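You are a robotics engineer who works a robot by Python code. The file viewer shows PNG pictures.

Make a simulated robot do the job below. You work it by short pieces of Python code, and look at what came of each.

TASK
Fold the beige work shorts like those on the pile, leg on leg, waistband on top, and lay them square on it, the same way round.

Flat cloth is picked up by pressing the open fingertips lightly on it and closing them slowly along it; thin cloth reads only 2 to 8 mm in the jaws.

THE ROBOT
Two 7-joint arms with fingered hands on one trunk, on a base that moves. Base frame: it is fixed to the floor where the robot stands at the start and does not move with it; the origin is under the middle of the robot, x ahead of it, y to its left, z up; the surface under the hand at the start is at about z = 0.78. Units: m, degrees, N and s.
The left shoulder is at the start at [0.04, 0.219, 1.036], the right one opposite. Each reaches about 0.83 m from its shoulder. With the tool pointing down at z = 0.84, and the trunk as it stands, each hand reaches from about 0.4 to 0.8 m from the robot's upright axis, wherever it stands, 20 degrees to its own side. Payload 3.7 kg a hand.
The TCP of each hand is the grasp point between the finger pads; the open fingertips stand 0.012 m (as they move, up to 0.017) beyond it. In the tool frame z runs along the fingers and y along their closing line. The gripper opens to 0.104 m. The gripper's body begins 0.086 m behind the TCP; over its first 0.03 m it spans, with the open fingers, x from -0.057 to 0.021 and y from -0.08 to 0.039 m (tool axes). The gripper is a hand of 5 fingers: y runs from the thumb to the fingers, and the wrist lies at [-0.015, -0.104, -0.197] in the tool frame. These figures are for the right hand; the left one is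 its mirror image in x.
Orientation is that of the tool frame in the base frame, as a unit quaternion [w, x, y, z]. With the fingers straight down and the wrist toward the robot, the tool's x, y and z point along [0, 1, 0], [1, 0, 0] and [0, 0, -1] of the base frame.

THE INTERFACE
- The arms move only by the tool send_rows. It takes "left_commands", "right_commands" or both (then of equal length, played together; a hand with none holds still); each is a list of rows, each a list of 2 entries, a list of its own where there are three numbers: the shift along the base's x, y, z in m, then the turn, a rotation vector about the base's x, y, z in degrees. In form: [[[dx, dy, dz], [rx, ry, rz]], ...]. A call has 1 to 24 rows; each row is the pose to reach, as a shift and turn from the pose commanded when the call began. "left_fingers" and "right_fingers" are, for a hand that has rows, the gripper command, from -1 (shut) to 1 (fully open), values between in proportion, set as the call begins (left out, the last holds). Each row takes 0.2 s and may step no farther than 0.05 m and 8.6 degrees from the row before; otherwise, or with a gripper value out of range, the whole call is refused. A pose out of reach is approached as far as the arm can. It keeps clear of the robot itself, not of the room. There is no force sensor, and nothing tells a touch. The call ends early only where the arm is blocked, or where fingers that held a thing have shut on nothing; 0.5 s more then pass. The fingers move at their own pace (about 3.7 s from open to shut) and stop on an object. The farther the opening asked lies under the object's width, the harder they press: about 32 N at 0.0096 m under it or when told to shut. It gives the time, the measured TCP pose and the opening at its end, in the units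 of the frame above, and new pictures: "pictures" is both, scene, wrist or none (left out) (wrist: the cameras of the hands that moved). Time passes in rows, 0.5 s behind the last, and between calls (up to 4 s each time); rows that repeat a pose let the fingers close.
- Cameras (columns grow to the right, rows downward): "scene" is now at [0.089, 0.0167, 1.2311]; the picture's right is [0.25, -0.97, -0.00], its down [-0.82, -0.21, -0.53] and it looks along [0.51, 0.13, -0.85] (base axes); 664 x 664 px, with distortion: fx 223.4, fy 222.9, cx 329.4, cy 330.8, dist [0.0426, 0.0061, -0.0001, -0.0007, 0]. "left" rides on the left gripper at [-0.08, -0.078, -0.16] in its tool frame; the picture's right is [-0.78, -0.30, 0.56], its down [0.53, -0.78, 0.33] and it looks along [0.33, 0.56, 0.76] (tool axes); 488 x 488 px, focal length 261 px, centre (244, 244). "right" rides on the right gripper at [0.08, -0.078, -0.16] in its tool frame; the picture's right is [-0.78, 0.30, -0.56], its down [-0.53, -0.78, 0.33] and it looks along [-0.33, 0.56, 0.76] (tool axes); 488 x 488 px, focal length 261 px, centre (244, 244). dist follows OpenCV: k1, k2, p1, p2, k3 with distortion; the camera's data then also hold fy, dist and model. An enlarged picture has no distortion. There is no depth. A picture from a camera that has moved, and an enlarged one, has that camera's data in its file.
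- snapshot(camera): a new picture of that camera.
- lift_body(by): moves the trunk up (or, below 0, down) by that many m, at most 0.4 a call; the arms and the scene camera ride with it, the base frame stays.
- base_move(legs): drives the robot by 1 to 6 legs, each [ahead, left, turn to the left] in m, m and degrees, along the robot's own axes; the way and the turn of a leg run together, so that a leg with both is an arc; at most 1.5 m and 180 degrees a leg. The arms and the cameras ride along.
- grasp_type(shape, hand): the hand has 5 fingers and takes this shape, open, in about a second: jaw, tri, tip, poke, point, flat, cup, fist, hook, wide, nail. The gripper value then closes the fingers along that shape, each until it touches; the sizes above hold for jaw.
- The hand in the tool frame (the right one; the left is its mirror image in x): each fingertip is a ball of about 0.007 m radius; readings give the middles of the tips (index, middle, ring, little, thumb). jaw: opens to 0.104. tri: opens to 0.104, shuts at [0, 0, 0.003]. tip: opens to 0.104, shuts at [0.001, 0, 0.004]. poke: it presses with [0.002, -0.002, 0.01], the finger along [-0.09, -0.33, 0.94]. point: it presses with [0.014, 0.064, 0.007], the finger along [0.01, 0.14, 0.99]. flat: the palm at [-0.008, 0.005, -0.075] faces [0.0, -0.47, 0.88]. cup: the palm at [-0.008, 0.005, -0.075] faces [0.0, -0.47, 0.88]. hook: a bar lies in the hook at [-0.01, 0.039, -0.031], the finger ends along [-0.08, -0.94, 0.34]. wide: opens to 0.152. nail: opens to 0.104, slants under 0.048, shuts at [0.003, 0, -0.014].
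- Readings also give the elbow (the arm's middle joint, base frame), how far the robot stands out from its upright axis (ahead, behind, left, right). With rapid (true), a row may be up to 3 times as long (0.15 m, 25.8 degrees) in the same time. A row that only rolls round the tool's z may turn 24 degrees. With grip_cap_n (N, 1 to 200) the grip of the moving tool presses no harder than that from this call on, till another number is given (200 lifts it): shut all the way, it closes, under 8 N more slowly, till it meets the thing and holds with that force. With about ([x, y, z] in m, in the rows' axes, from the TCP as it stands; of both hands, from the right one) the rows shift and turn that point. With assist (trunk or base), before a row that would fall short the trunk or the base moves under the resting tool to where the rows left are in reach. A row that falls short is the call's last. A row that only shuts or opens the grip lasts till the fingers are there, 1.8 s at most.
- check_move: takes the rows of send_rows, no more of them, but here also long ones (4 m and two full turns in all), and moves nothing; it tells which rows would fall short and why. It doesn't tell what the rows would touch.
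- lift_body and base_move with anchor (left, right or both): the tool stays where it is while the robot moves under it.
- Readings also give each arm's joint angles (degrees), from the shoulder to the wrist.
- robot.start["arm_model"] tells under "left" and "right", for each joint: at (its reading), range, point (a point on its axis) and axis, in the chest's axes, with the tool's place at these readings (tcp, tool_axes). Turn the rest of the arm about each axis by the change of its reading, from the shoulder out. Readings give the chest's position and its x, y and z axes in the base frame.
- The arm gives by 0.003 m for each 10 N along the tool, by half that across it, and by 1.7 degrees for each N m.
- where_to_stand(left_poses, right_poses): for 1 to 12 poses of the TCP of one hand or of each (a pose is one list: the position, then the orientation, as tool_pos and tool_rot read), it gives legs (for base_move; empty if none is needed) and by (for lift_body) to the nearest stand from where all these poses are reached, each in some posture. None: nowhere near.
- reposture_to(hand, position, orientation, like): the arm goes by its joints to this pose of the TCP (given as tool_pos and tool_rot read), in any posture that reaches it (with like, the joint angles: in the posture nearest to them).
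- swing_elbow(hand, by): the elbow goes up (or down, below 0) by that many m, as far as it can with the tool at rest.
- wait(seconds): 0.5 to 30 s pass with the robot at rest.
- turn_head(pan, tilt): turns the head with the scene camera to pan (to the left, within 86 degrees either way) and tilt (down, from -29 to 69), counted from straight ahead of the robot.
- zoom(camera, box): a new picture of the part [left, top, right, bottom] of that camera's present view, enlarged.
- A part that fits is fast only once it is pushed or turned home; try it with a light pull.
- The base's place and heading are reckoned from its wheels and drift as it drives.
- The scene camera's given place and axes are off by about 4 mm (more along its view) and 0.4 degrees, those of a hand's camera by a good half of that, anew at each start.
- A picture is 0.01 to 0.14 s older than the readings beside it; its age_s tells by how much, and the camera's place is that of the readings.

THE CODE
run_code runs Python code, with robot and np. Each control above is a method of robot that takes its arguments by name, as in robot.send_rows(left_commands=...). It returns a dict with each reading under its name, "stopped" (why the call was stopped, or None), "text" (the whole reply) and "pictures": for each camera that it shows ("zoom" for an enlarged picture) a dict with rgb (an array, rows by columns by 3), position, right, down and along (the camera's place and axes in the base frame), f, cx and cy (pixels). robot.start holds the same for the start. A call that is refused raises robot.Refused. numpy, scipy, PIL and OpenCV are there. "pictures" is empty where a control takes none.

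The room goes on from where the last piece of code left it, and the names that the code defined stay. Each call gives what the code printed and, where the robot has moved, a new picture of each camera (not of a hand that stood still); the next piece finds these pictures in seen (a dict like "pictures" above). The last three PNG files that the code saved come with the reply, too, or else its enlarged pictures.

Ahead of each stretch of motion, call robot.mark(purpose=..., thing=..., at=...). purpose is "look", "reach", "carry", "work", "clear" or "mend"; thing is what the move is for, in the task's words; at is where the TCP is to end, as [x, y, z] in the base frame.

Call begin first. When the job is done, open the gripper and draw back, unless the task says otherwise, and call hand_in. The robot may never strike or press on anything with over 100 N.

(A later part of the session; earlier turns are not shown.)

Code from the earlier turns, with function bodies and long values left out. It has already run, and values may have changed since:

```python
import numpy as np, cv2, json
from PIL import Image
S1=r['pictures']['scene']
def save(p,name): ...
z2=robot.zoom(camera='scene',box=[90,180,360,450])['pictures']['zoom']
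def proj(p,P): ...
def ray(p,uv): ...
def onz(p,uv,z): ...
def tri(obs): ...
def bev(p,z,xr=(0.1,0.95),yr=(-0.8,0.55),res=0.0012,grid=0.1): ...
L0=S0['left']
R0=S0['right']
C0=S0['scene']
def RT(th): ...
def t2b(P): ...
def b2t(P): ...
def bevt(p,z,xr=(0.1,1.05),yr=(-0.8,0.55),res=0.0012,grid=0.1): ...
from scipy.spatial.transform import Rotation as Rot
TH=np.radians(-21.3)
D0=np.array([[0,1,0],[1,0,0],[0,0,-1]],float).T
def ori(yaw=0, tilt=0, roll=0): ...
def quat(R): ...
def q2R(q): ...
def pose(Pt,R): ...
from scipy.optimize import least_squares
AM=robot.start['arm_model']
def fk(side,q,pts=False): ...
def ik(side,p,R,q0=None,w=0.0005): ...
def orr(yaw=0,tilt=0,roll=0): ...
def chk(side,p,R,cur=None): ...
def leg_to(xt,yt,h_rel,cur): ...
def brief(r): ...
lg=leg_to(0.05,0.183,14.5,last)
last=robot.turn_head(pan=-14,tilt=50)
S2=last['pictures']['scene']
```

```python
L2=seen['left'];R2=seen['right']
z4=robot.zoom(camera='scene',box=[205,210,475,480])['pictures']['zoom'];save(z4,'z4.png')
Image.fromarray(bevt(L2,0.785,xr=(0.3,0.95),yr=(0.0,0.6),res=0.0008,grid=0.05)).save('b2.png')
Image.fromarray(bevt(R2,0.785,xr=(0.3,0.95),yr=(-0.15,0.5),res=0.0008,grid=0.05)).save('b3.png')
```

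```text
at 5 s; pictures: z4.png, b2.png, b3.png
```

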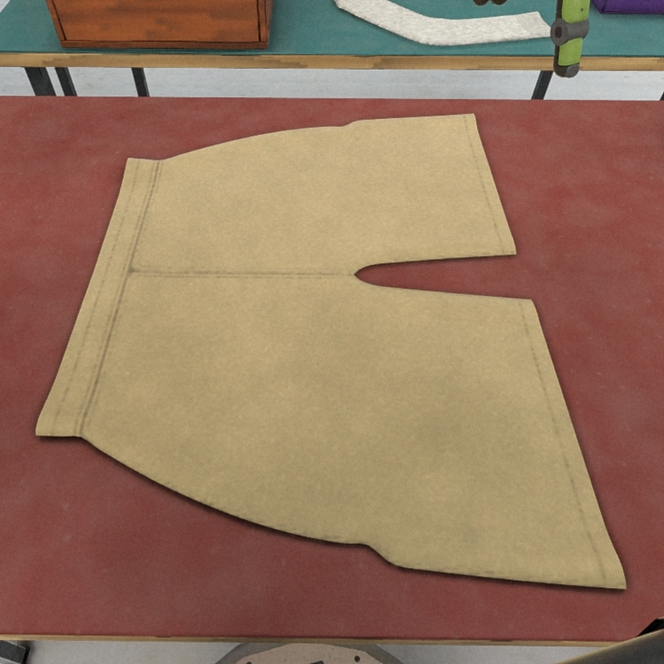

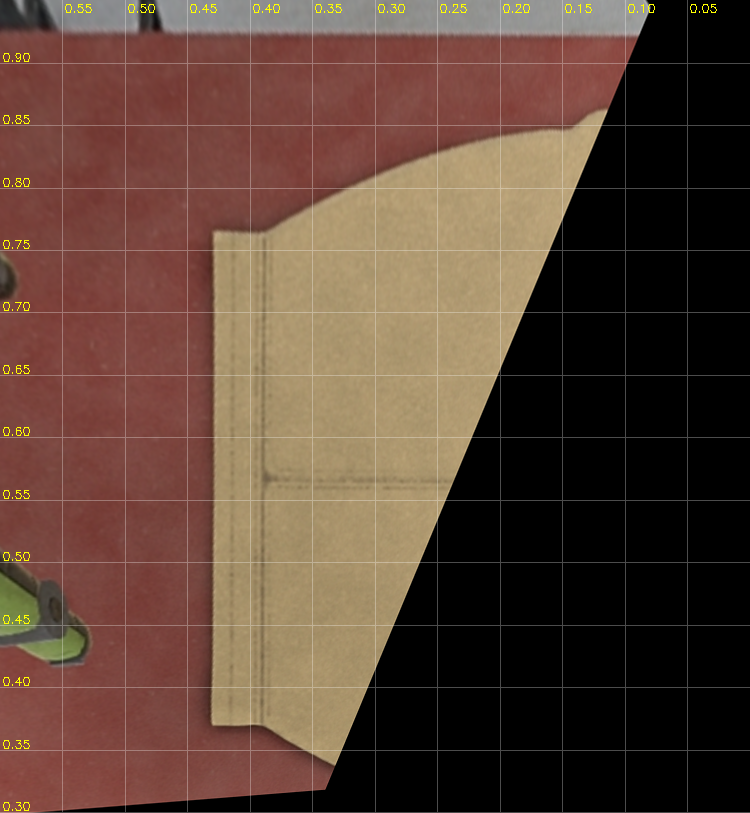

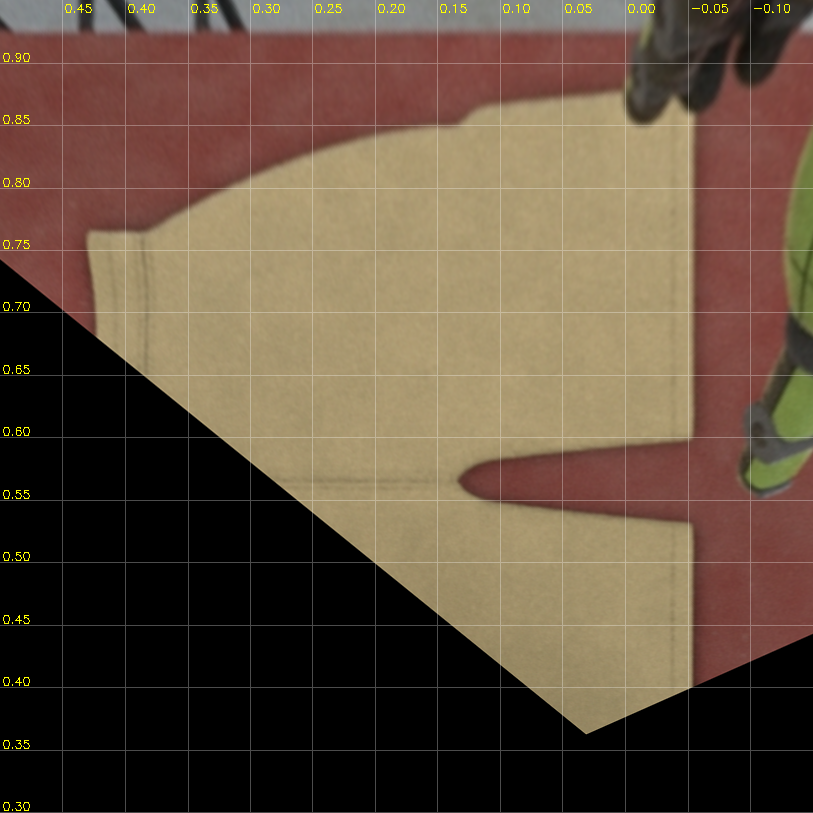

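```python
a=robot.zoom(camera='scene',box=[205,350,265,410])['pictures']['zoom'];save(a,'z5.png')
b=robot.zoom(camera='scene',box=[410,405,470,465])['pictures']['zoom'];save(b,'z6.png')
c=robot.zoom(camera='left',box=[285,140,365,220])['pictures']['zoom'];save(c,'z7.png')
for n,o in dict(wf=[(z4,(128,158)),(L2,(310,181)),(R2,(51,79))],seam=[(z4,(132,271)),(L2,(362,270))],crotch=[(z4,(354,274)),(R2,(87,283))],hfi=[(z4,(515,254)),(R2,(194,344))],hni=[(z4,(532,299)),(R2,(167,382))],wn=[(z4,(36,434)),(L2,(375,426))],wn2=[(z4,(81,436)),(L2,(412,427))]).items():
    X,e=tri(o);print(n,b2t(X).round(4),e)
```

```text
wf [0.7624 0.4269 0.7915] [0.0049, 0.0035, 0.0035]
seam [0.5671 0.3868 0.7876] [0.0015, 0.0015]
crotch [0.5644 0.136  0.7868] [0.0041, 0.0041]
hfi [ 0.599  -0.0491  0.7863] [0.0037, 0.0037]
hni [ 0.5323 -0.0501  0.7862] [0.0021, 0.0021]
wn [0.3713 0.4294 0.7887] [0.0007, 0.0007]
wn2 [0.3699 0.3891 0.7884] [0.0004, 0.0004]
at 5 s; pictures: z5.png, z6.png, z7.png
```

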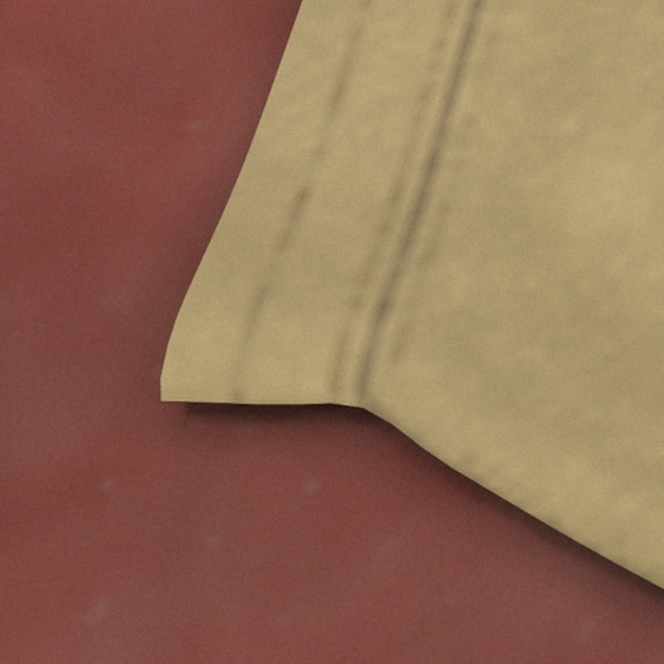

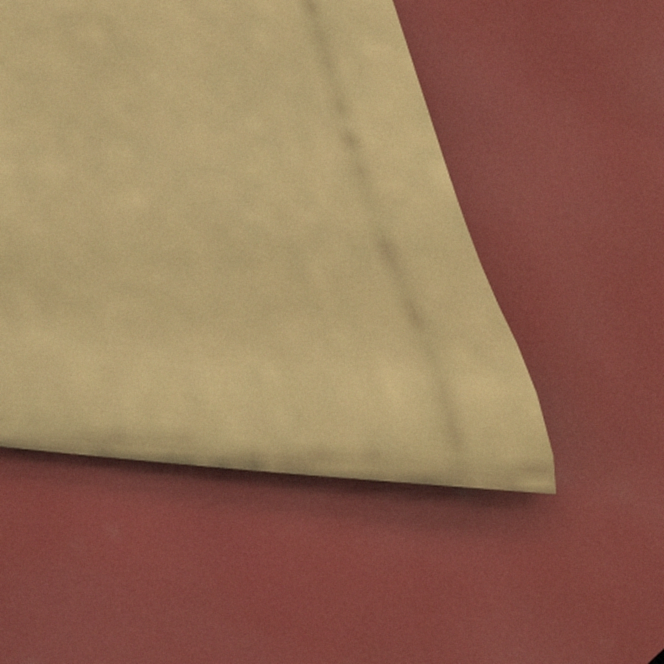

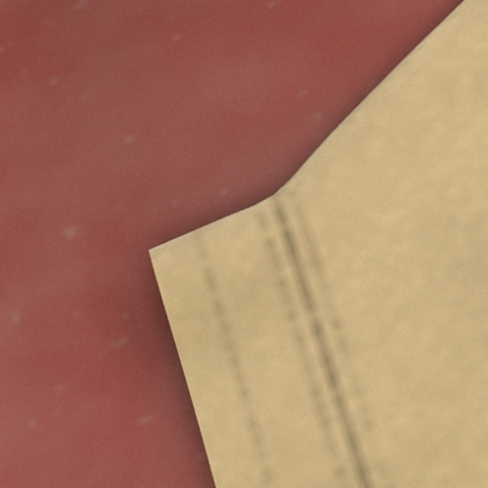

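```python
CMD={}
def sync(r,sides=('left','right')):
    for s in sides: CMD[s]=(np.array(r[s+'_tool_pos'],float),q2R(r[s+'_tool_rot']))
sync(last)
def mkrows(side,poses):
    p0,R0_=CMD[side]
    return [[[float(a) for a in (p-p0)],[float(a) for a in np.degrees(Rot.from_matrix(R@R0_.T).as_rotvec())]] for p,R in poses]
def slerp(Ra,Rb,s): return Rot.from_rotvec(s*Rot.from_matrix(Rb@Ra.T).as_rotvec()).as_matrix()@Ra
def line(side,Pt,R,n,via=None,ease=True,start=None):
    p0,R0_=start or CMD[side];p1=t2b(Pt);out=[]
    for i in range(1,n+1):
        s=i/n
        if ease: s=0.5*s+0.5*(3*s*s-2*s**3)
        if via is None: p=p0+(p1-p0)*s
        else: p=(1-s)**2*p0+2*s*(1-s)*t2b(via)+s*s*p1
        out.append((p,slerp(R0_,R,s)))
    return out
def w2c(w): return float(np.clip(2*w/0.104-1,-1,1))
def check(**P):
    return robot.check_move(**{s+'_commands':mkrows(s,p) for s,p in P.items()})['text']
def go(left=None,right=None,lw=None,rw=None,**kw):
    global last
    a={}
    if left is not None: a['left_commands']=mkrows('left',left)
    if right is not None: a['right_commands']=mkrows('right',right)
    if lw is not None: a['left_fingers']=w2c(lw)
    if rw is not None: a['right_fingers']=w2c(rw)
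    r=robot.send_rows(**a,**kw);last=r
    if left is not None: CMD['left']=left[-1]
    if right is not None: CMD['right']=right[-1]
    print('t',r['t'],'stopped',r['stopped'])
    for s,p in (('left',left),('right',right)):
        if p is None: continue
        e=b2t(np.array(r[s+'_tool_pos'])-CMD[s][0]);er=b2t(np.degrees(Rot.from_matrix(q2R(r[s+'_tool_rot'])@CMD[s][1].T).as_rotvec()))
        print(' ',s,b2t(r[s+'_tool_pos']).round(4),'err mm',(e*1000).round(1),'deg',er.round(1),'w',r[s+'_gripper_width'],'q',r[s+'_joint angles'])
        print('     tips',r[s+'_fingertips'])
    return r
def tips(r,s):
    return b2t(np.array(r[s+'_tool_pos'])+np.array(r[s+'_fingertips'])@q2R(r[s+'_tool_rot']).T)
pl=line('left',[0.738,0.402,0.825],ori(),10,via=[0.72,0.405,0.98])
pr=line('right',[0.848,-0.022,0.825],ori(),12,via=[0.80,-0.02,0.98])
pl=line('left',[0.738,0.402,0.825],ori(),12,via=[0.72,0.405,0.98])
print(check(left=pl,right=pr))
print(check(left=pl+line('left',[0.738,0.402,0.79],ori(),2,start=pl[-1]),right=pr+line('right',[0.852,-0.022,0.79],ori(),2,start=pr[-1])))
```

```text
every row is in reach
left fingertips at the last pose, as now bent (base frame): [[0.885, 0.08, 0.823], [0.892, 0.096, 0.822], [0.899, 0.111, 0.826], [0.901, 0.127, 0.845], [0.778, 0.128, 0.824]]
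right fingertips at the last pose, as now bent (base frame): [[0.838, -0.343, 0.823], [0.832, -0.359, 0.822], [0.826, -0.375, 0.826], [0.819, -0.388, 0.845], [0.726, -0.306, 0.824]]
every row is in reach
left fingertips at the last pose, as now bent (base frame): [[0.885, 0.08, 0.788], [0.892, 0.096, 0.787], [0.899, 0.111, 0.791], [0.901, 0.127, 0.81], [0.778, 0.128, 0.789]]
right fingertips at the last pose, as now bent (base frame): [[0.841, -0.345, 0.788], [0.836, -0.361, 0.787], [0.83, -0.377, 0.791], [0.823, -0.39, 0.81], [0.73, -0.308, 0.789]]
at 5 s; pictures: scene
```

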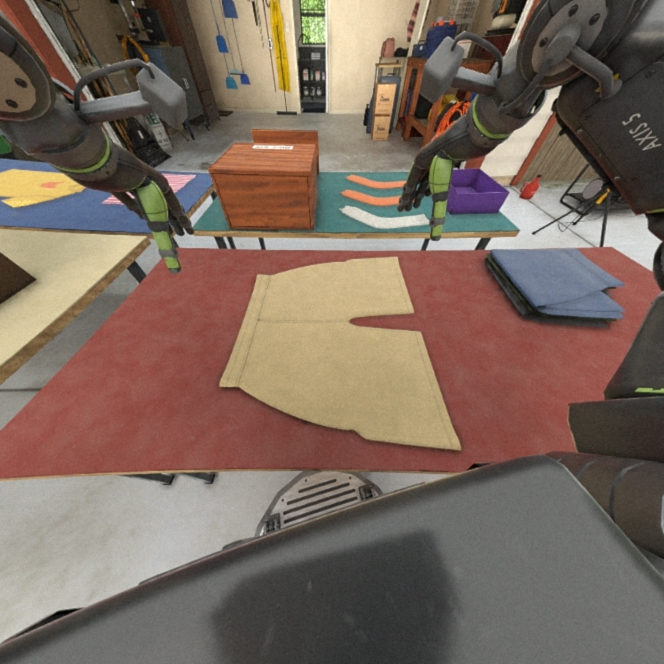

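```python
robot.mark(purpose="reach",thing="far leg of the beige work shorts (waist and hem corners)",at=[float(a) for a in t2b([0.848,-0.022,0.795])])
r=go(left=pl,right=pr,lw=0.046,rw=0.046,pictures='both')
print(tips(r,'left').round(4));print(tips(r,'right').round(4));print(r['chest position'])
```

```text
t 8.4 stopped None
  left [0.7367 0.4028 0.8257] err mm [-1.3  0.8  0.7] deg [ 0.1 -0.2  0.1] w 0.0451 q [85.4, 3.5, -78.3, 35.7, 65.7, -57.4, 20.4]
     tips [[-0.0059, 0.03, 0.0041], [0.0113, 0.0301, 0.0037], [0.0268, 0.0305, 0.0006], [0.0431, 0.0326, -0.0118], [-0.0003, -0.0297, 0.0033]]
  right [ 0.847  -0.0213  0.8266] err mm [-1.   0.7  1.6] deg [0.1 0.2 0.1] w 0.0448 q [84.9, 32.2, -75.5, 34.3, -113.3, 57.5, -161.4]
     tips [[0.0058, 0.0304, 0.0038], [-0.0108, 0.0299, 0.0036], [-0.0271, 0.0316, -0.0001], [-0.0417, 0.0329, -0.012], [-0.0006, -0.0312, 0.0031]]
[[0.7667 0.397  0.8217]
 [0.7668 0.4142 0.8221]
 [0.7671 0.4297 0.8253]
 [0.7692 0.446  0.8377]
 [0.707  0.4025 0.8223]]
[[ 0.8774 -0.0154  0.8227]
 [ 0.8769 -0.032   0.8229]
 [ 0.8786 -0.0483  0.8265]
 [ 0.88   -0.0629  0.8384]
 [ 0.8158 -0.0219  0.8236]]
[0.1178, 0.1502, 1.0355]
at 8 s; pictures: scene, right, left
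```

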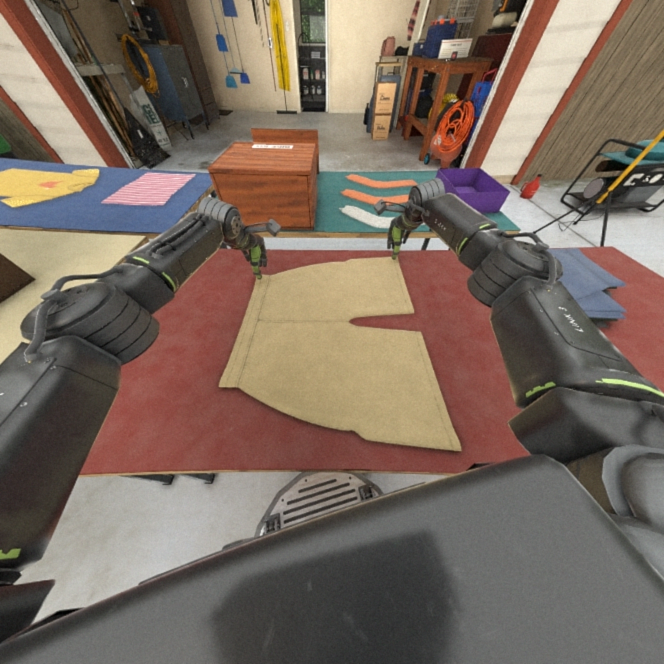

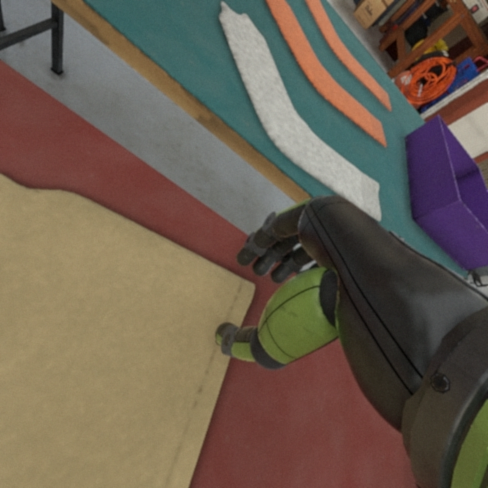

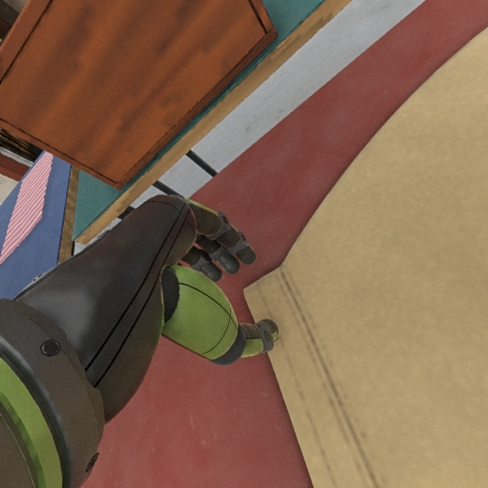

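```python
L3=seen['left'];R3=seen['right']
zl=robot.zoom(camera='left',box=[190,220,320,350])['pictures']['zoom']
zr=robot.zoom(camera='right',box=[180,230,310,360])['pictures']['zoom']
def annot(p,pts,name,col=(255,0,0)):
    im=p['rgb'].copy()
    for uv in proj(p,t2b(pts)): cv2.circle(im,(int(round(uv[0])),int(round(uv[1]))),3,col,-1)
    Image.fromarray(im).save(name)
annot(zl,tips(last,'left'),'a1.png');annot(zr,tips(last,'right'),'a2.png')
print(b2t(tri([(L3,(243,290)),(L2,(310,181))])[0]),b2t(tri([(L3,(280,266)),(L2,(329,172))])[0]))
for z in (0.785,0.79):
    print(z,b2t(onz(L3,(243,290),z)),b2t(onz(L3,(280,266),z)),b2t(onz(R3,(255,283),z)))
print(b2t(tri([(R3,(255,283)),(R0,(252,207))])[0]),b2t(tri([(R3,(255,283)),(z4,(473,113))])[0]))
```

```text
[0.76073916 0.42691495 0.78806574] [0.77004583 0.39009324 0.77454016]
0.785 [0.76229844 0.4285238  0.785     ] [0.76342805 0.38551709 0.785     ] [ 0.88354741 -0.05501544  0.785     ]
0.79 [0.75972448 0.42587249 0.79      ] [0.760826   0.38393507 0.79      ] [ 0.88070088 -0.05219435  0.79      ]
[ 0.88616334 -0.05765695  0.77918895] [ 0.87783977 -0.04806861  0.79415449]
at 8 s; pictures: a1.png, a2.png
```

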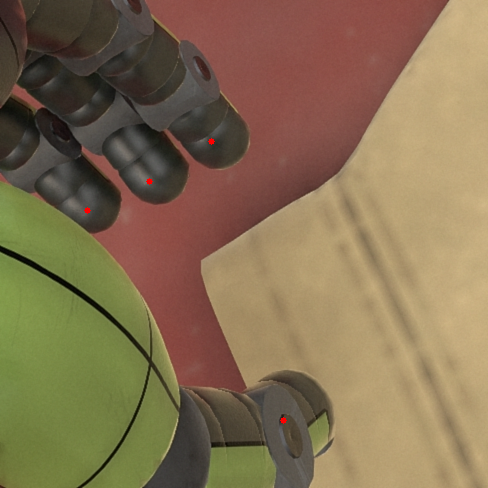

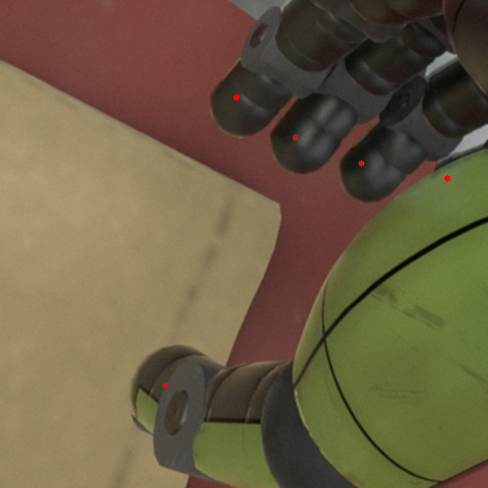

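```python
pl=line('left',[0.741,0.402,0.794],ori(),4)
pr=line('right',[0.856,-0.022,0.794],ori(),4)
print(check(left=pl,right=pr))
r=go(left=pl,right=pr,pictures='wrist')
def hz():
    zl=robot.zoom(camera='left',box=[180,210,330,360])['pictures']['zoom']
    zr=robot.zoom(camera='right',box=[160,210,310,360])['pictures']['zoom']
    Image.fromarray(np.hstack([zl['rgb'],zr['rgb']])).save('hz.png');return zl,zr
zl,zr=hz()
```

```text
every row is in reach
left fingertips at the last pose, as now bent (base frame): [[0.861, 0.09, 0.791], [0.867, 0.105, 0.791], [0.874, 0.12, 0.795], [0.882, 0.134, 0.807], [0.808, 0.117, 0.792]]
right fingertips at the last pose, as now bent (base frame): [[0.819, -0.336, 0.791], [0.813, -0.352, 0.791], [0.808, -0.367, 0.795], [0.804, -0.382, 0.807], [0.76, -0.319, 0.792]]
t 9.8 stopped None
  left [0.7397 0.4025 0.7946] err mm [-1.3  0.5  0.6] deg [ 0.1 -0.2  0.1] w 0.0451 q [82.6, 1.7, -78.0, 32.0, 64.9, -54.1, 18.8]
     tips [[-0.0059, 0.03, 0.0041], [0.0113, 0.0301, 0.0037], [0.0268, 0.0305, 0.0006], [0.0431, 0.0326, -0.0118], [-0.0003, -0.0297, 0.0033]]
  right [ 0.8554 -0.0214  0.7948] err mm [-0.6  0.6  0.8] deg [0.1 0.2 0.2] w 0.0448 q [82.8, 27.4, -74.6, 24.3, -111.4, 52.8, -166.9]
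     tips [[0.0058, 0.0304, 0.0038], [-0.0108, 0.0299, 0.0036], [-0.0271, 0.0316, -0.0001], [-0.0417, 0.0329, -0.012], [-0.0006, -0.0312, 0.0031]]
at 10 s; pictures: scene, right, left, hz.png
```

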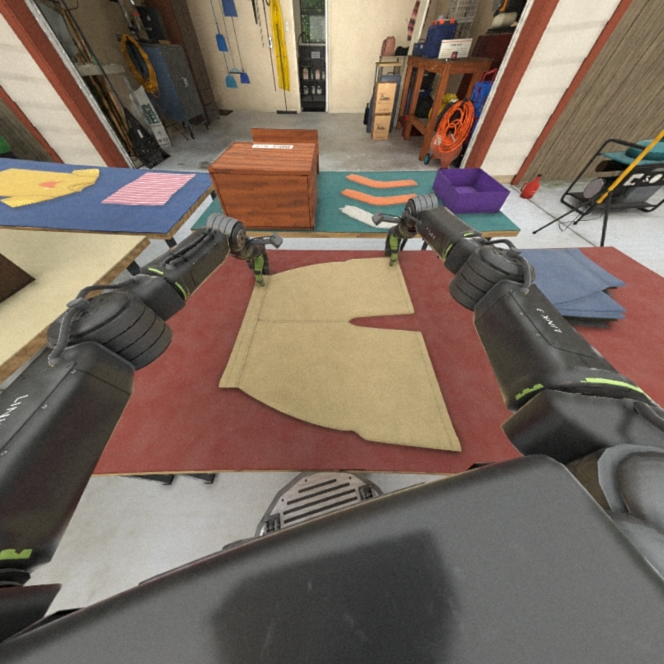

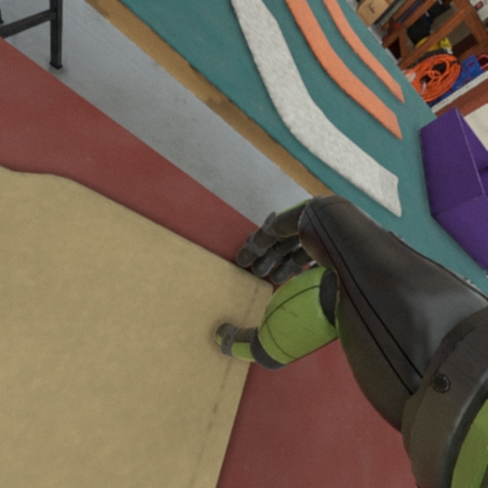

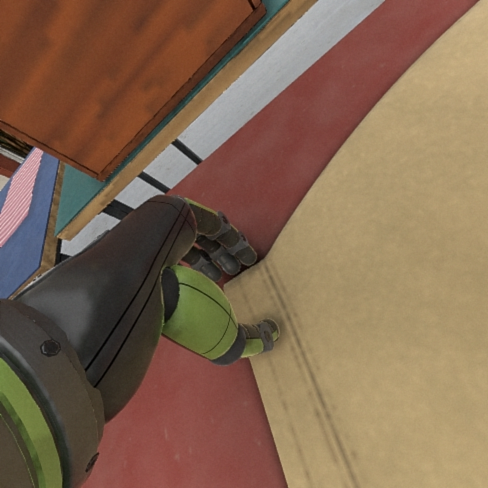

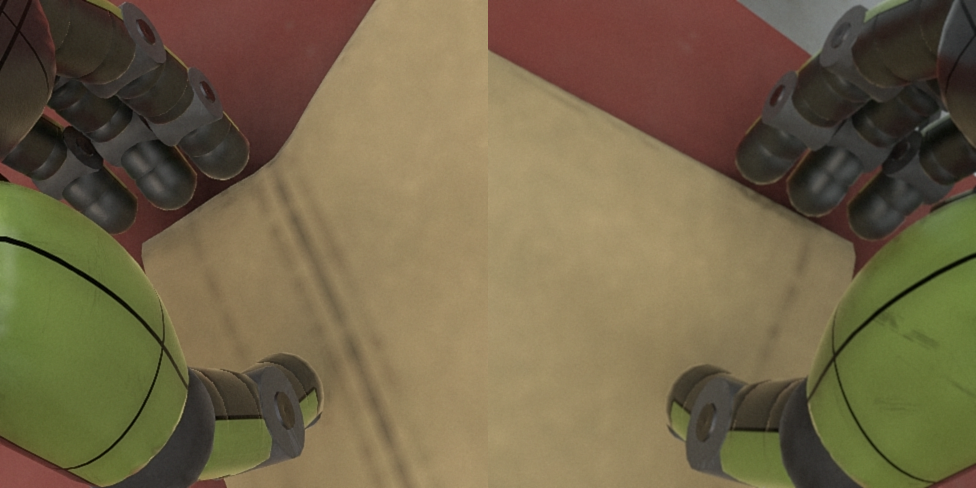

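```python
pl=line('left',[0.741,0.402,0.789],ori(),2)
pr=line('right',[0.856,-0.022,0.789],ori(),2)
r=go(left=pl,right=pr,pictures='wrist')
zl,zr=hz()
```

```text
t 11.2 stopped None
  left [0.7402 0.402  0.7902] err mm [-0.8  0.   1.2] deg [ 0.1 -0.1  0.1] w 0.0456 q [82.3, 1.2, -77.9, 31.0, 64.8, -53.5, 18.3]
     tips [[-0.0059, 0.03, 0.0041], [0.0113, 0.0301, 0.0037], [0.0268, 0.0305, 0.0006], [0.0431, 0.0326, -0.0118], [0.0007, -0.0308, 0.0028]]
  right [ 0.855  -0.0212  0.79  ] err mm [-1.   0.8  1. ] deg [0.1 0.2 0.1] w 0.0448 q [82.4, 27.3, -74.6, 24.1, -111.4, 52.3, -166.9]
     tips [[0.0058, 0.0304, 0.0038], [-0.0108, 0.0299, 0.0036], [-0.0271, 0.0316, -0.0001], [-0.0417, 0.0329, -0.012], [-0.0006, -0.0312, 0.0031]]
at 11 s; pictures: scene, right, left, hz.png
```

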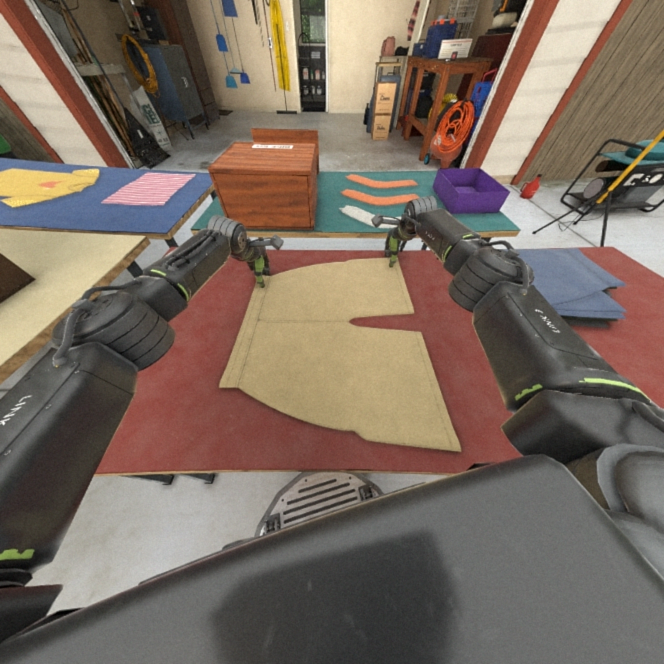

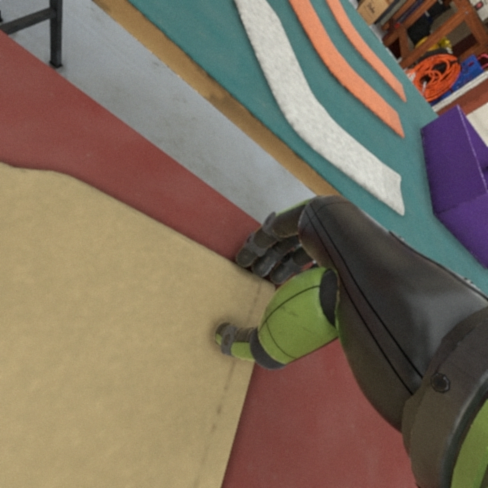

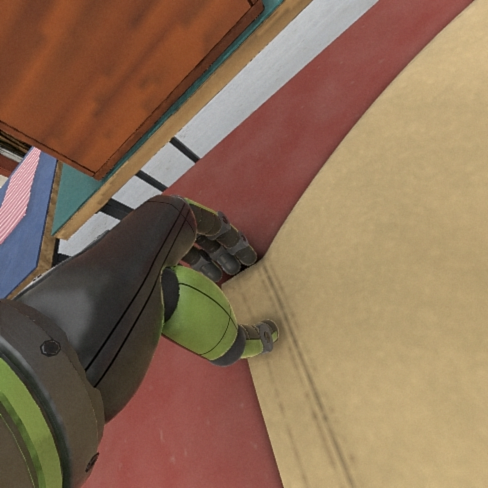

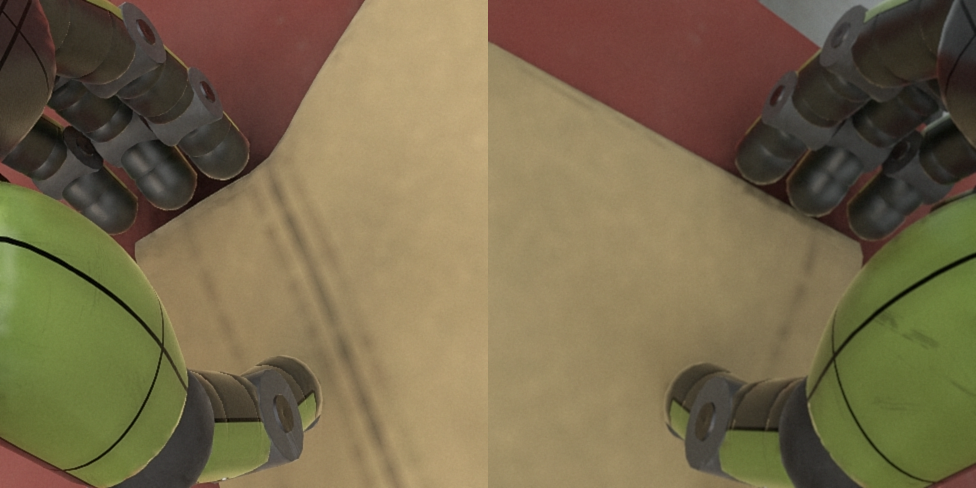

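```python
pl=line('left',[0.741,0.402,0.787],ori(),2)
pr=line('right',[0.856,-0.022,0.785],ori(),2)
r=go(left=pl,right=pr,pictures='wrist')
zl,zr=hz()
```

```text
t 12.1 stopped None
  left [0.7396 0.4017 0.7902] err mm [-1.4 -0.3  3.2] deg [-0.1 -0.1 -0. ] w 0.044 q [82.2, 1.1, -77.8, 30.8, 64.9, -53.5, 18.1]
     tips [[-0.0059, 0.03, 0.0041], [0.0113, 0.0301, 0.0037], [0.0268, 0.0305, 0.0006], [0.0431, 0.0326, -0.0118], [0.0007, -0.0301, 0.0034]]
  right [ 0.8546 -0.021   0.7897] err mm [-1.4  1.   4.7] deg [0.1 0.2 0.1] w 0.0437 q [82.3, 26.9, -74.5, 23.3, -111.1, 52.1, -167.4]
     tips [[0.0058, 0.0304, 0.0038], [-0.0108, 0.0299, 0.0036], [-0.0271, 0.0316, -0.0001], [-0.0417, 0.0329, -0.012], [-0.0006, -0.0295, 0.0043]]
at 12 s; pictures: scene, hz.png
```

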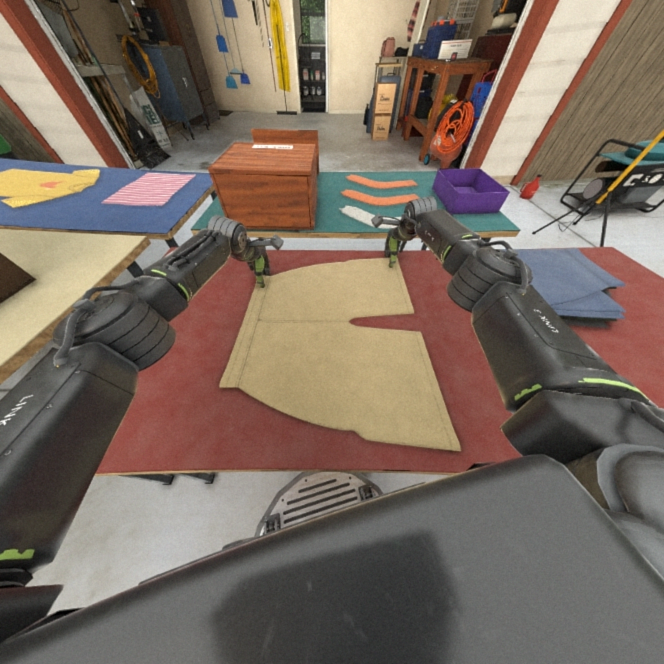

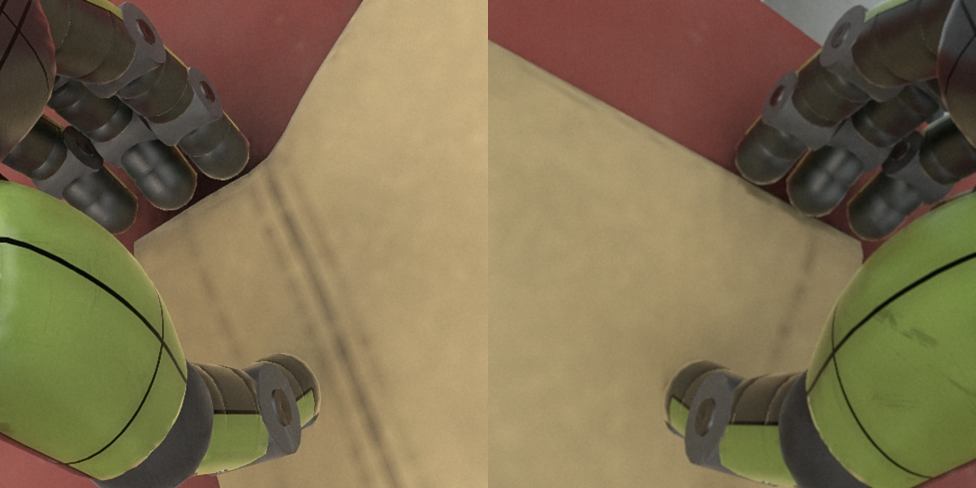

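```python
pl=line('left',[0.741-0.019,0.402,0.787],ori(),8,ease=False);pl+= [pl[-1]]*2
pr=line('right',[0.856-0.019,-0.022,0.7865],ori(),8,ease=False);pr+=[pr[-1]]*2
r=go(left=pl,right=pr,lw=0,rw=0,pictures='wrist')
zl,zr=hz()
```

```text
t 14.6 stopped None
  left [0.72   0.4009 0.7905] err mm [-2.  -1.1  3.5] deg [ 0.  -0.2 -0. ] w 0.0 q [82.4, 7.9, -82.5, 44.6, 64.2, -54.9, 27.1]
     tips [[-0.0071, 0.0041, 0.0049], [0.006, 0.0042, 0.0037], [0.0269, 0.0006, 0.0016], [0.0427, 0.002, -0.0125], [0.0005, -0.0124, 0.0026]]
  right [ 0.8347 -0.0207  0.7906] err mm [-2.3  1.3  4.1] deg [0.2 0.  0.1] w 0.0 q [80.6, 35.3, -76.7, 41.0, -114.9, 54.6, -156.3]
     tips [[0.0067, 0.0062, 0.0052], [-0.0103, 0.0014, 0.0036], [-0.0267, -0.0002, 0.001], [-0.0422, 0.0021, -0.0119], [0.0021, -0.0066, 0.0031]]
at 15 s; pictures: scene, right, left, hz.png
```

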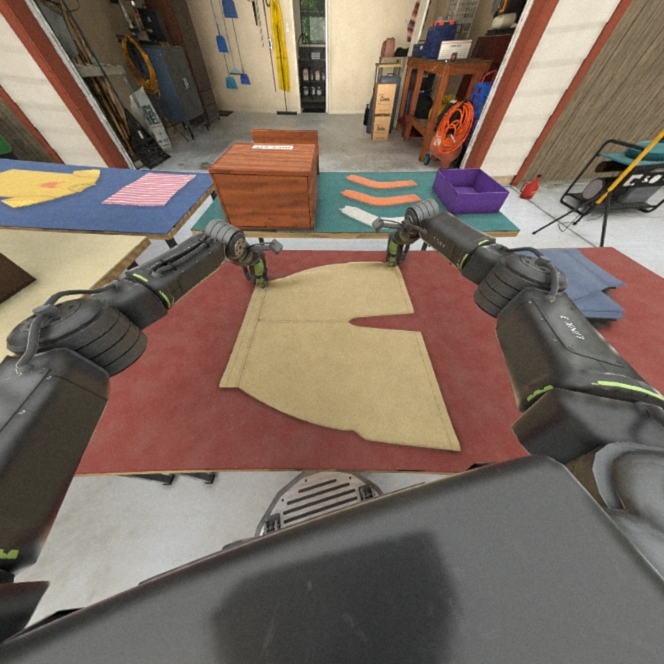

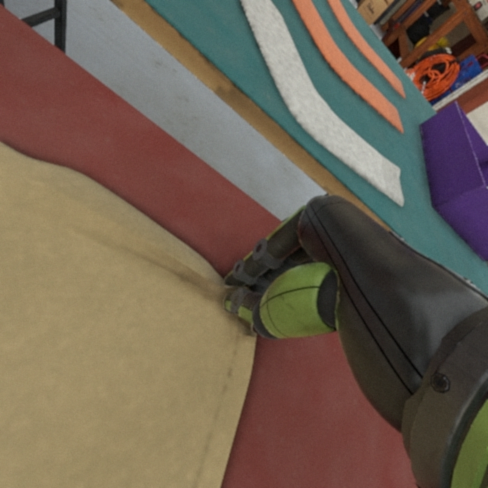

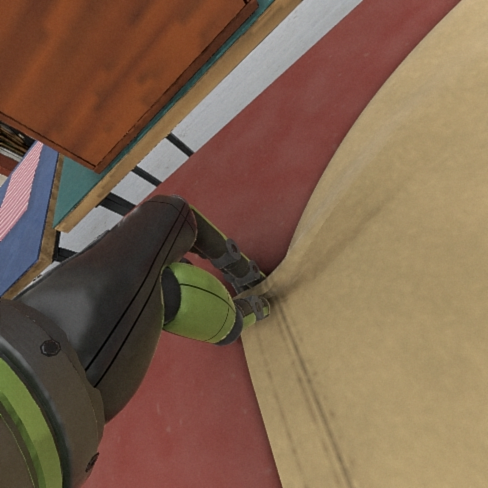

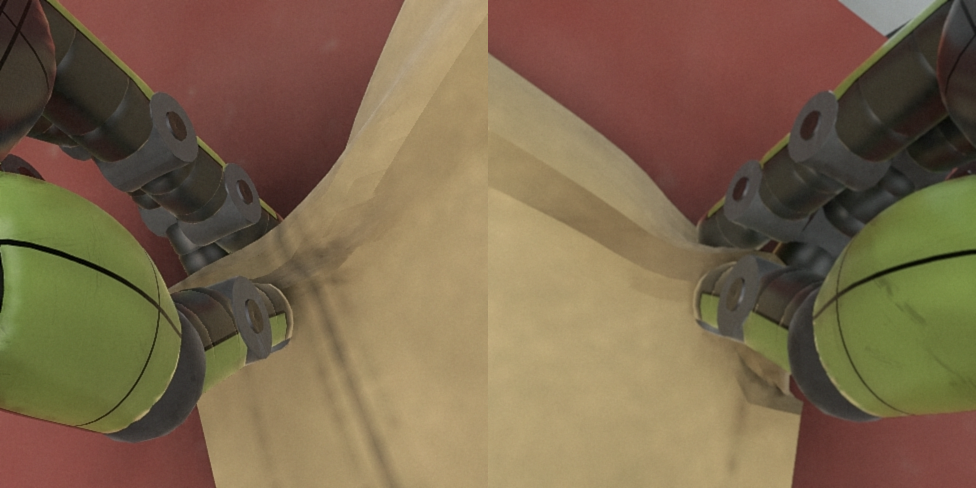

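```python
AX=0.567
def arc(L,y,ph,z0=0.79,kap=0.95):
    f=np.radians(ph)
    k=1-(1-kap)*np.sin(f)**2-0.07*np.sin(2*f)**2
    return [AX+L*k*np.cos(f),y,z0+L*k*np.sin(f)]
LL,LR=0.722-AX,0.837-AX
def tl(ph): return 35*(ph/180)**1.3
phs=[2,6,12,18,24,30,35]
pl=[(t2b(arc(LL,0.402,p)),ori(0,tl(p))) for p in phs]
pr=[(t2b(arc(LR,-0.022,p)),ori(0,tl(p))) for p in phs]
robot.mark(purpose="work",thing="fold the beige work shorts leg on leg",at=[float(a) for a in t2b([0.30,-0.022,0.81])])
r=go(left=pl,right=pr,pictures='both')
zl,zr=hz()
```

```text
t 17.2 stopped None
  left [0.683  0.4022 0.8729] err mm [-1.1  0.2  1. ] deg [0.1 0.3 0.3] w 0.0 q [89.4, 19.1, -82.7, 68.1, 62.1, -63.1, 39.2]
     tips [[-0.0071, 0.0041, 0.0049], [0.0059, 0.0045, 0.005], [0.0269, 0.0006, 0.0016], [0.0427, 0.002, -0.0125], [0.0003, -0.0126, 0.0038]]
  right [ 0.7702 -0.0211  0.9339] err mm [-0.7  0.9  1.2] deg [0.1 0.3 0.1] w 0.0 q [92.4, 50.6, -75.8, 73.6, -117.6, 72.6, -142.5]
     tips [[0.0067, 0.0062, 0.0052], [-0.0103, 0.0014, 0.0036], [-0.0267, -0.0002, 0.001], [-0.0422, 0.0021, -0.0119], [0.0021, -0.0066, 0.0031]]
at 17 s; pictures: scene, right, left, hz.png
```

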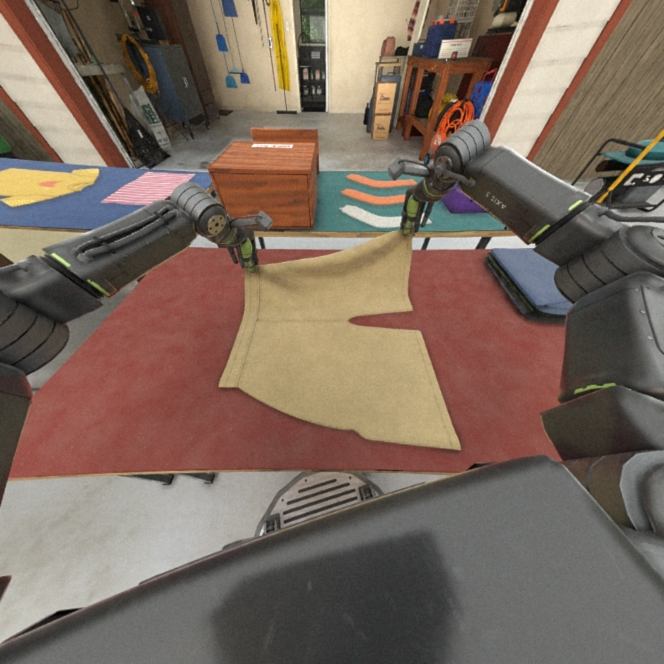

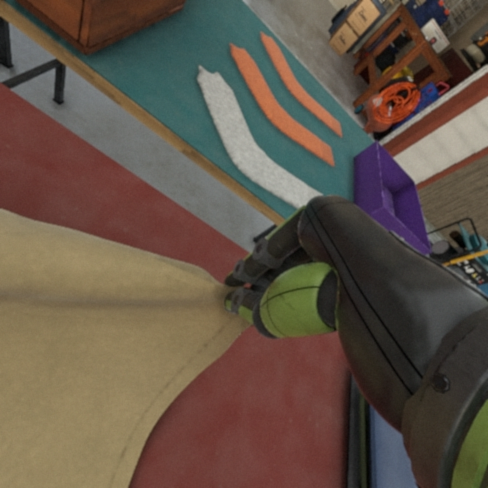

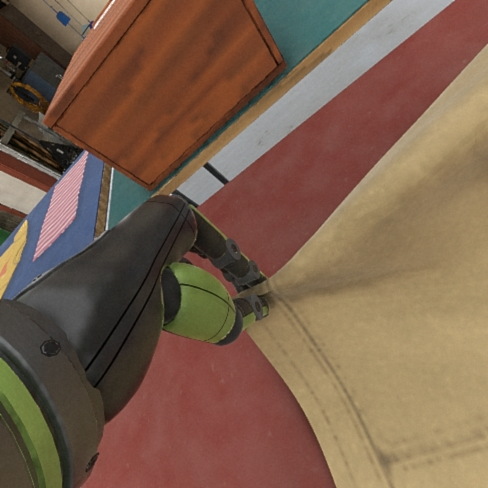

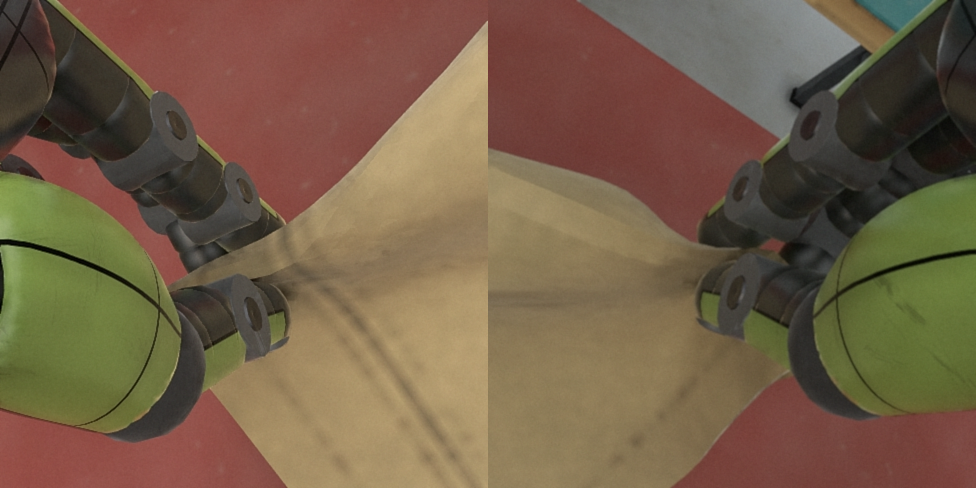

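```python
phs=[39,46,54,62,70,78,85,91,95]
pl=[(t2b(arc(LL,0.402,p)),ori(0,tl(p))) for p in phs]
pr=[(t2b(arc(LR,-0.022,p)),ori(0,tl(p))) for p in phs]
print(check(left=pl,right=pr))
r=go(left=pl,right=pr,pictures='both')
def ik_at(side,Pt,R,base,q0=None,zc=1.0356):
    Rb=RT(TH+np.radians(base[2]));pb=t2b([base[0],base[1],zc])
    return ik(side,Rb.T@(t2b(Pt)-pb),Rb.T@R,q0)
for base in [(-0.12,0.18,0),(-0.16,0.18,0),(-0.2,0.18,0)]:
    print(base)
    for s,L,y in (('left',LL,0.402),('right',LR,-0.022)):
        q=last[s+'_joint angles']
        for ph in (95,120,150,175):
            q,e,a=ik_at(s,arc(L,y,ph),ori(0,tl(ph)),base,q)
            print('  ',s,ph,q.round(0),round(e,4),round(a,1))
```

```text
every row is in reach
left fingertips at the last pose, as now bent (base frame): [[0.664, 0.165, 0.933], [0.669, 0.177, 0.934], [0.671, 0.199, 0.936], [0.676, 0.214, 0.949], [0.651, 0.178, 0.931]]
right fingertips at the last pose, as now bent (base frame): [[0.508, -0.214, 1.043], [0.497, -0.228, 1.043], [0.489, -0.243, 1.045], [0.482, -0.256, 1.058], [0.494, -0.213, 1.041]]
t 19.7 stopped None
  left [0.5533 0.4024 0.9376] err mm [-0.9  0.4  1.2] deg [ 0.  -0.1 -0.2] w 0.0 q [91.9, 40.7, -79.6, 113.3, 50.9, -72.6, 61.8]
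     tips [[-0.0068, 0.0053, 0.0047], [0.0062, 0.0053, 0.0052], [0.0269, 0.0006, 0.0016], [0.0427, 0.002, -0.0125], [0.0003, -0.0126, 0.0038]]
  right [ 0.5438 -0.021   1.046 ] err mm [-0.9  1.   0.9] deg [ 0.1  0.  -0.2] w 0.0 q [104.7, 73.7, -65.1, 128.8, -111.1, 97.1, -118.1]
     tips [[0.0067, 0.0062, 0.0052], [-0.0103, 0.0014, 0.0036], [-0.0267, -0.0002, 0.001], [-0.0422, 0.0021, -0.0119], [0.0021, -0.0066, 0.0031]]
(-0.12, 0.18, 0)
   left 95 [ 91.  41. -80.  82.  53. -62.  47.] 0.0 0.0
   left 120 [ 86.  51. -80. 103.  41. -63.  61.] 0.0 0.0
   left 150 [ 75.  59. -81. 119.  20. -63.  76.] 0.0 0.0
   left 175 [ 62.  61. -84. 124.  -4. -62.  89.] 0.0 0.0
   right 95 [ 100.   35.  -74.   77. -121.   73. -139.] 0.0 0.0
   right 120 [  94.   51.  -73.  112. -130.   78. -120.] 0.0 0.0
   right 150 [  81.   64.  -78.  140. -153.   80. -101.] 0.0 0.0
   right 175 [  -8.   19.    4.  141. -161.   62. -169.] 0.0205 9.3
(-0.16, 0.18, 0)
   left 95 [ 91.  34. -79.  68.  55. -58.  40.] 0.0 0.0
   left 120 [ 85.  46. -79.  92.  42. -60.  56.] 0.0 0.0
   left 150 [ 74.  54. -79. 110.  22. -59.  72.] 0.0 0.0
   left 175 [ 62.  57. -81. 115.  -1. -58.  85.] 0.0 0.0
   right 95 [ 100.   29.  -74.   63. -120.   69. -146.] 0.0 0.0
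   right 120 [  94.   47.  -74.  102. -130.   74. -124.] 0.0 0.0
   right 150 [  80.   61.  -77.  132. -153.   76. -104.] 0.0 0.0
   right 175 [  -1.   19.    2.  137. -161.   65. -169.] 0.0137 9.2
(-0.2, 0.18, 0)
   left 95 [ 91.  26. -78.  51.  58. -54.  31.] 0.0 0.0
   left 120 [ 85.  40. -77.  81.  44. -56.  50.] 0.0 0.0
   left 150 [ 73.  49. -76. 100.  23. -56.  67.] 0.0 0.0
   left 175 [ 61.  52. -76. 106.   1. -54.  80.] 0.0 0.0
   right 95 [ 101.   20.  -74.   45. -118.   64. -155.] 0.0 0.0
   right 120 [  93.   42.  -73.   92. -131.   70. -129.] 0.0 0.0
   right 150 [  79.   57.  -76.  123. -152.   72. -108.] 0.0 0.0
   right 175 [   6.   20.   -1.  129. -161.   63. -169.] 0.0129 9.4
at 20 s; pictures: scene, right, left
```

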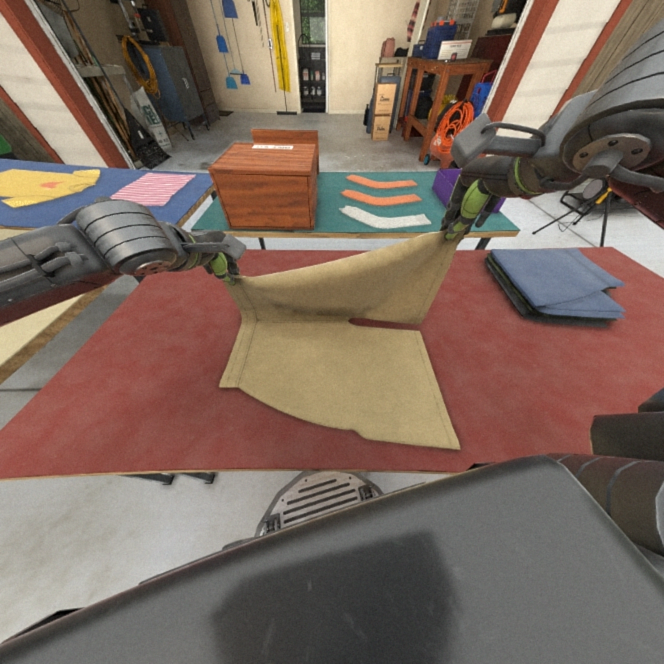

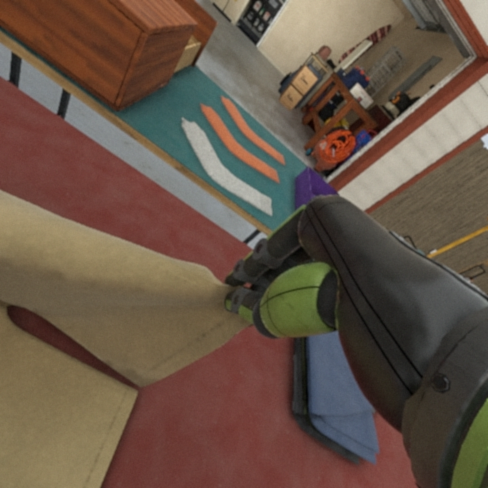

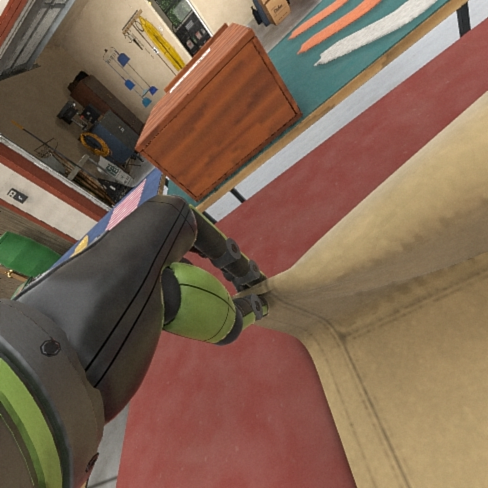

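```python
for base,zc,tmax,yaw in [((-0.2,0.18,0),1.0356,20,0),((-0.2,0.18,0),0.95,30,0),((-0.2,0.18,0),0.9,35,0),((-0.2,0.25,0),1.0356,30,0),((-0.2,0.10,0),1.0356,30,0),((-0.2,0.18,0),1.0356,30,15),((-0.2,0.18,0),1.0356,30,-15),((-0.2,0.18,-10),1.0356,30,0)]:
    print(base,zc,tmax,yaw)
    for s,L,y in (('left',LL,0.402),('right',LR,-0.022)):
        q=last[s+'_joint angles']
        for ph in (95,120,150,165,175):
            t=tl(95)+(tmax-tl(95))*(ph-95)/80
            q,e,a=ik_at(s,arc(L,y,ph),ori(yaw*(ph-95)/80*(s=='right'),t),base,q,zc)
            if ph in(95,175): print('  ',s,ph,q.round(0),round(e,4),round(a,1))
```

```text
(-0.2, 0.18, 0) 1.0356 20 0
   left 95 [ 91.  26. -78.  51.  58. -54.  31.] 0.0 0.0
   left 175 [ 71.  50. -80. 101.  26. -56.  68.] 0.0 0.0
   right 95 [ 101.   20.  -74.   45. -118.   64. -155.] 0.0 0.0
   right 175 [  70.   59.  -83.  128. -160.   71. -101.] 0.0 0.0
(-0.2, 0.18, 0) 0.95 30 0
   left 95 [ 99.  21. -74.  43.  62. -61.  23.] 0.0 0.0
   left 175 [ 74.  53. -76. 109.  22. -60.  69.] 0.0 0.0
   right 95 [ 115.    9.  -93.   18.  -92.   62. -169.] 0.0008 0.3
   right 175 [  98.   62. -103.  135. -160.   71.  -90.] 0.0 0.0
(-0.2, 0.18, 0) 0.9 35 0
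   left 95 [104.  16. -71.  32.  64. -63.  16.] 0.0 0.0
   left 175 [ 77.  54. -72. 112.  22. -62.  68.] 0.0 0.0
   right 95 [ 119.    7.  -95.   16.  -90.   63. -169.] 0.0108 3.5
   right 175 [ 106.   62. -105.  137. -158.   72.  -90.] 0.0 0.0
(-0.2, 0.25, 0) 1.0356 30 0
   left 95 [ 92.  18. -80.  50.  55. -56.  39.] 0.0 0.0
   left 175 [ 68.  42. -83. 105.   7. -63.  82.] 0.0 0.0
   right 95 [ 101.   26.  -71.   42. -115.   62. -164.] 0.0 0.0
   right 175 [   6.   23.    5.  129. -161.   67. -169.] 0.003 2.2
(-0.2, 0.1, 0) 1.0356 30 0
   left 95 [ 90.  32. -74.  47.  64. -51.  18.] 0.0 0.0
   left 175 [ 58.  61. -69. 102.  13. -42.  70.] 0.0 0.0
   right 95 [ 102.   11.  -76.   41. -121.   65. -148.] 0.0 0.0
   right 175 [ 118.   20. -144.  128. -161.   77.  -43.] 0.0036 2.4
(-0.2, 0.18, 0) 1.0356 30 15
   left 95 [ 91.  26. -78.  51.  58. -54.  31.] 0.0 0.0
   left 175 [ 64.  52. -77. 105.   8. -54.  77.] 0.0 0.0
   right 95 [ 101.   20.  -74.   45. -118.   64. -155.] 0.0 0.0
   right 175 [  19.   53.  -28.  128. -161.   52. -138.] 0.0 0.0
(-0.2, 0.18, 0) 1.0356 30 -15
   left 95 [ 91.  26. -78.  51.  58. -54.  31.] 0.0 0.0
   left 175 [ 64.  52. -77. 105.   8. -54.  77.] 0.0 0.0
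   right 95 [ 101.   20.  -74.   45. -118.   64. -155.] 0.0 0.0
   right 175 [ 115.   32. -144.  129. -161.   85.  -44.] 0.0004 0.3
(-0.2, 0.18, -10) 1.0356 30 0
   left 95 [ 91.  45. -79.  67.  56. -58.  38.] 0.0 0.0
   left 175 [ 65.  67. -82. 114.   6. -56.  87.] 0.0 0.0
   right 95 [ 107.   -3.  -93.   15.  -91.   52. -169.] 0.0033 1.0
   right 175 [ 102.   40. -119.  121. -161.   63.  -78.] 0.0087 6.8
at 20 s; pictures: none, as the robot has not moved
```

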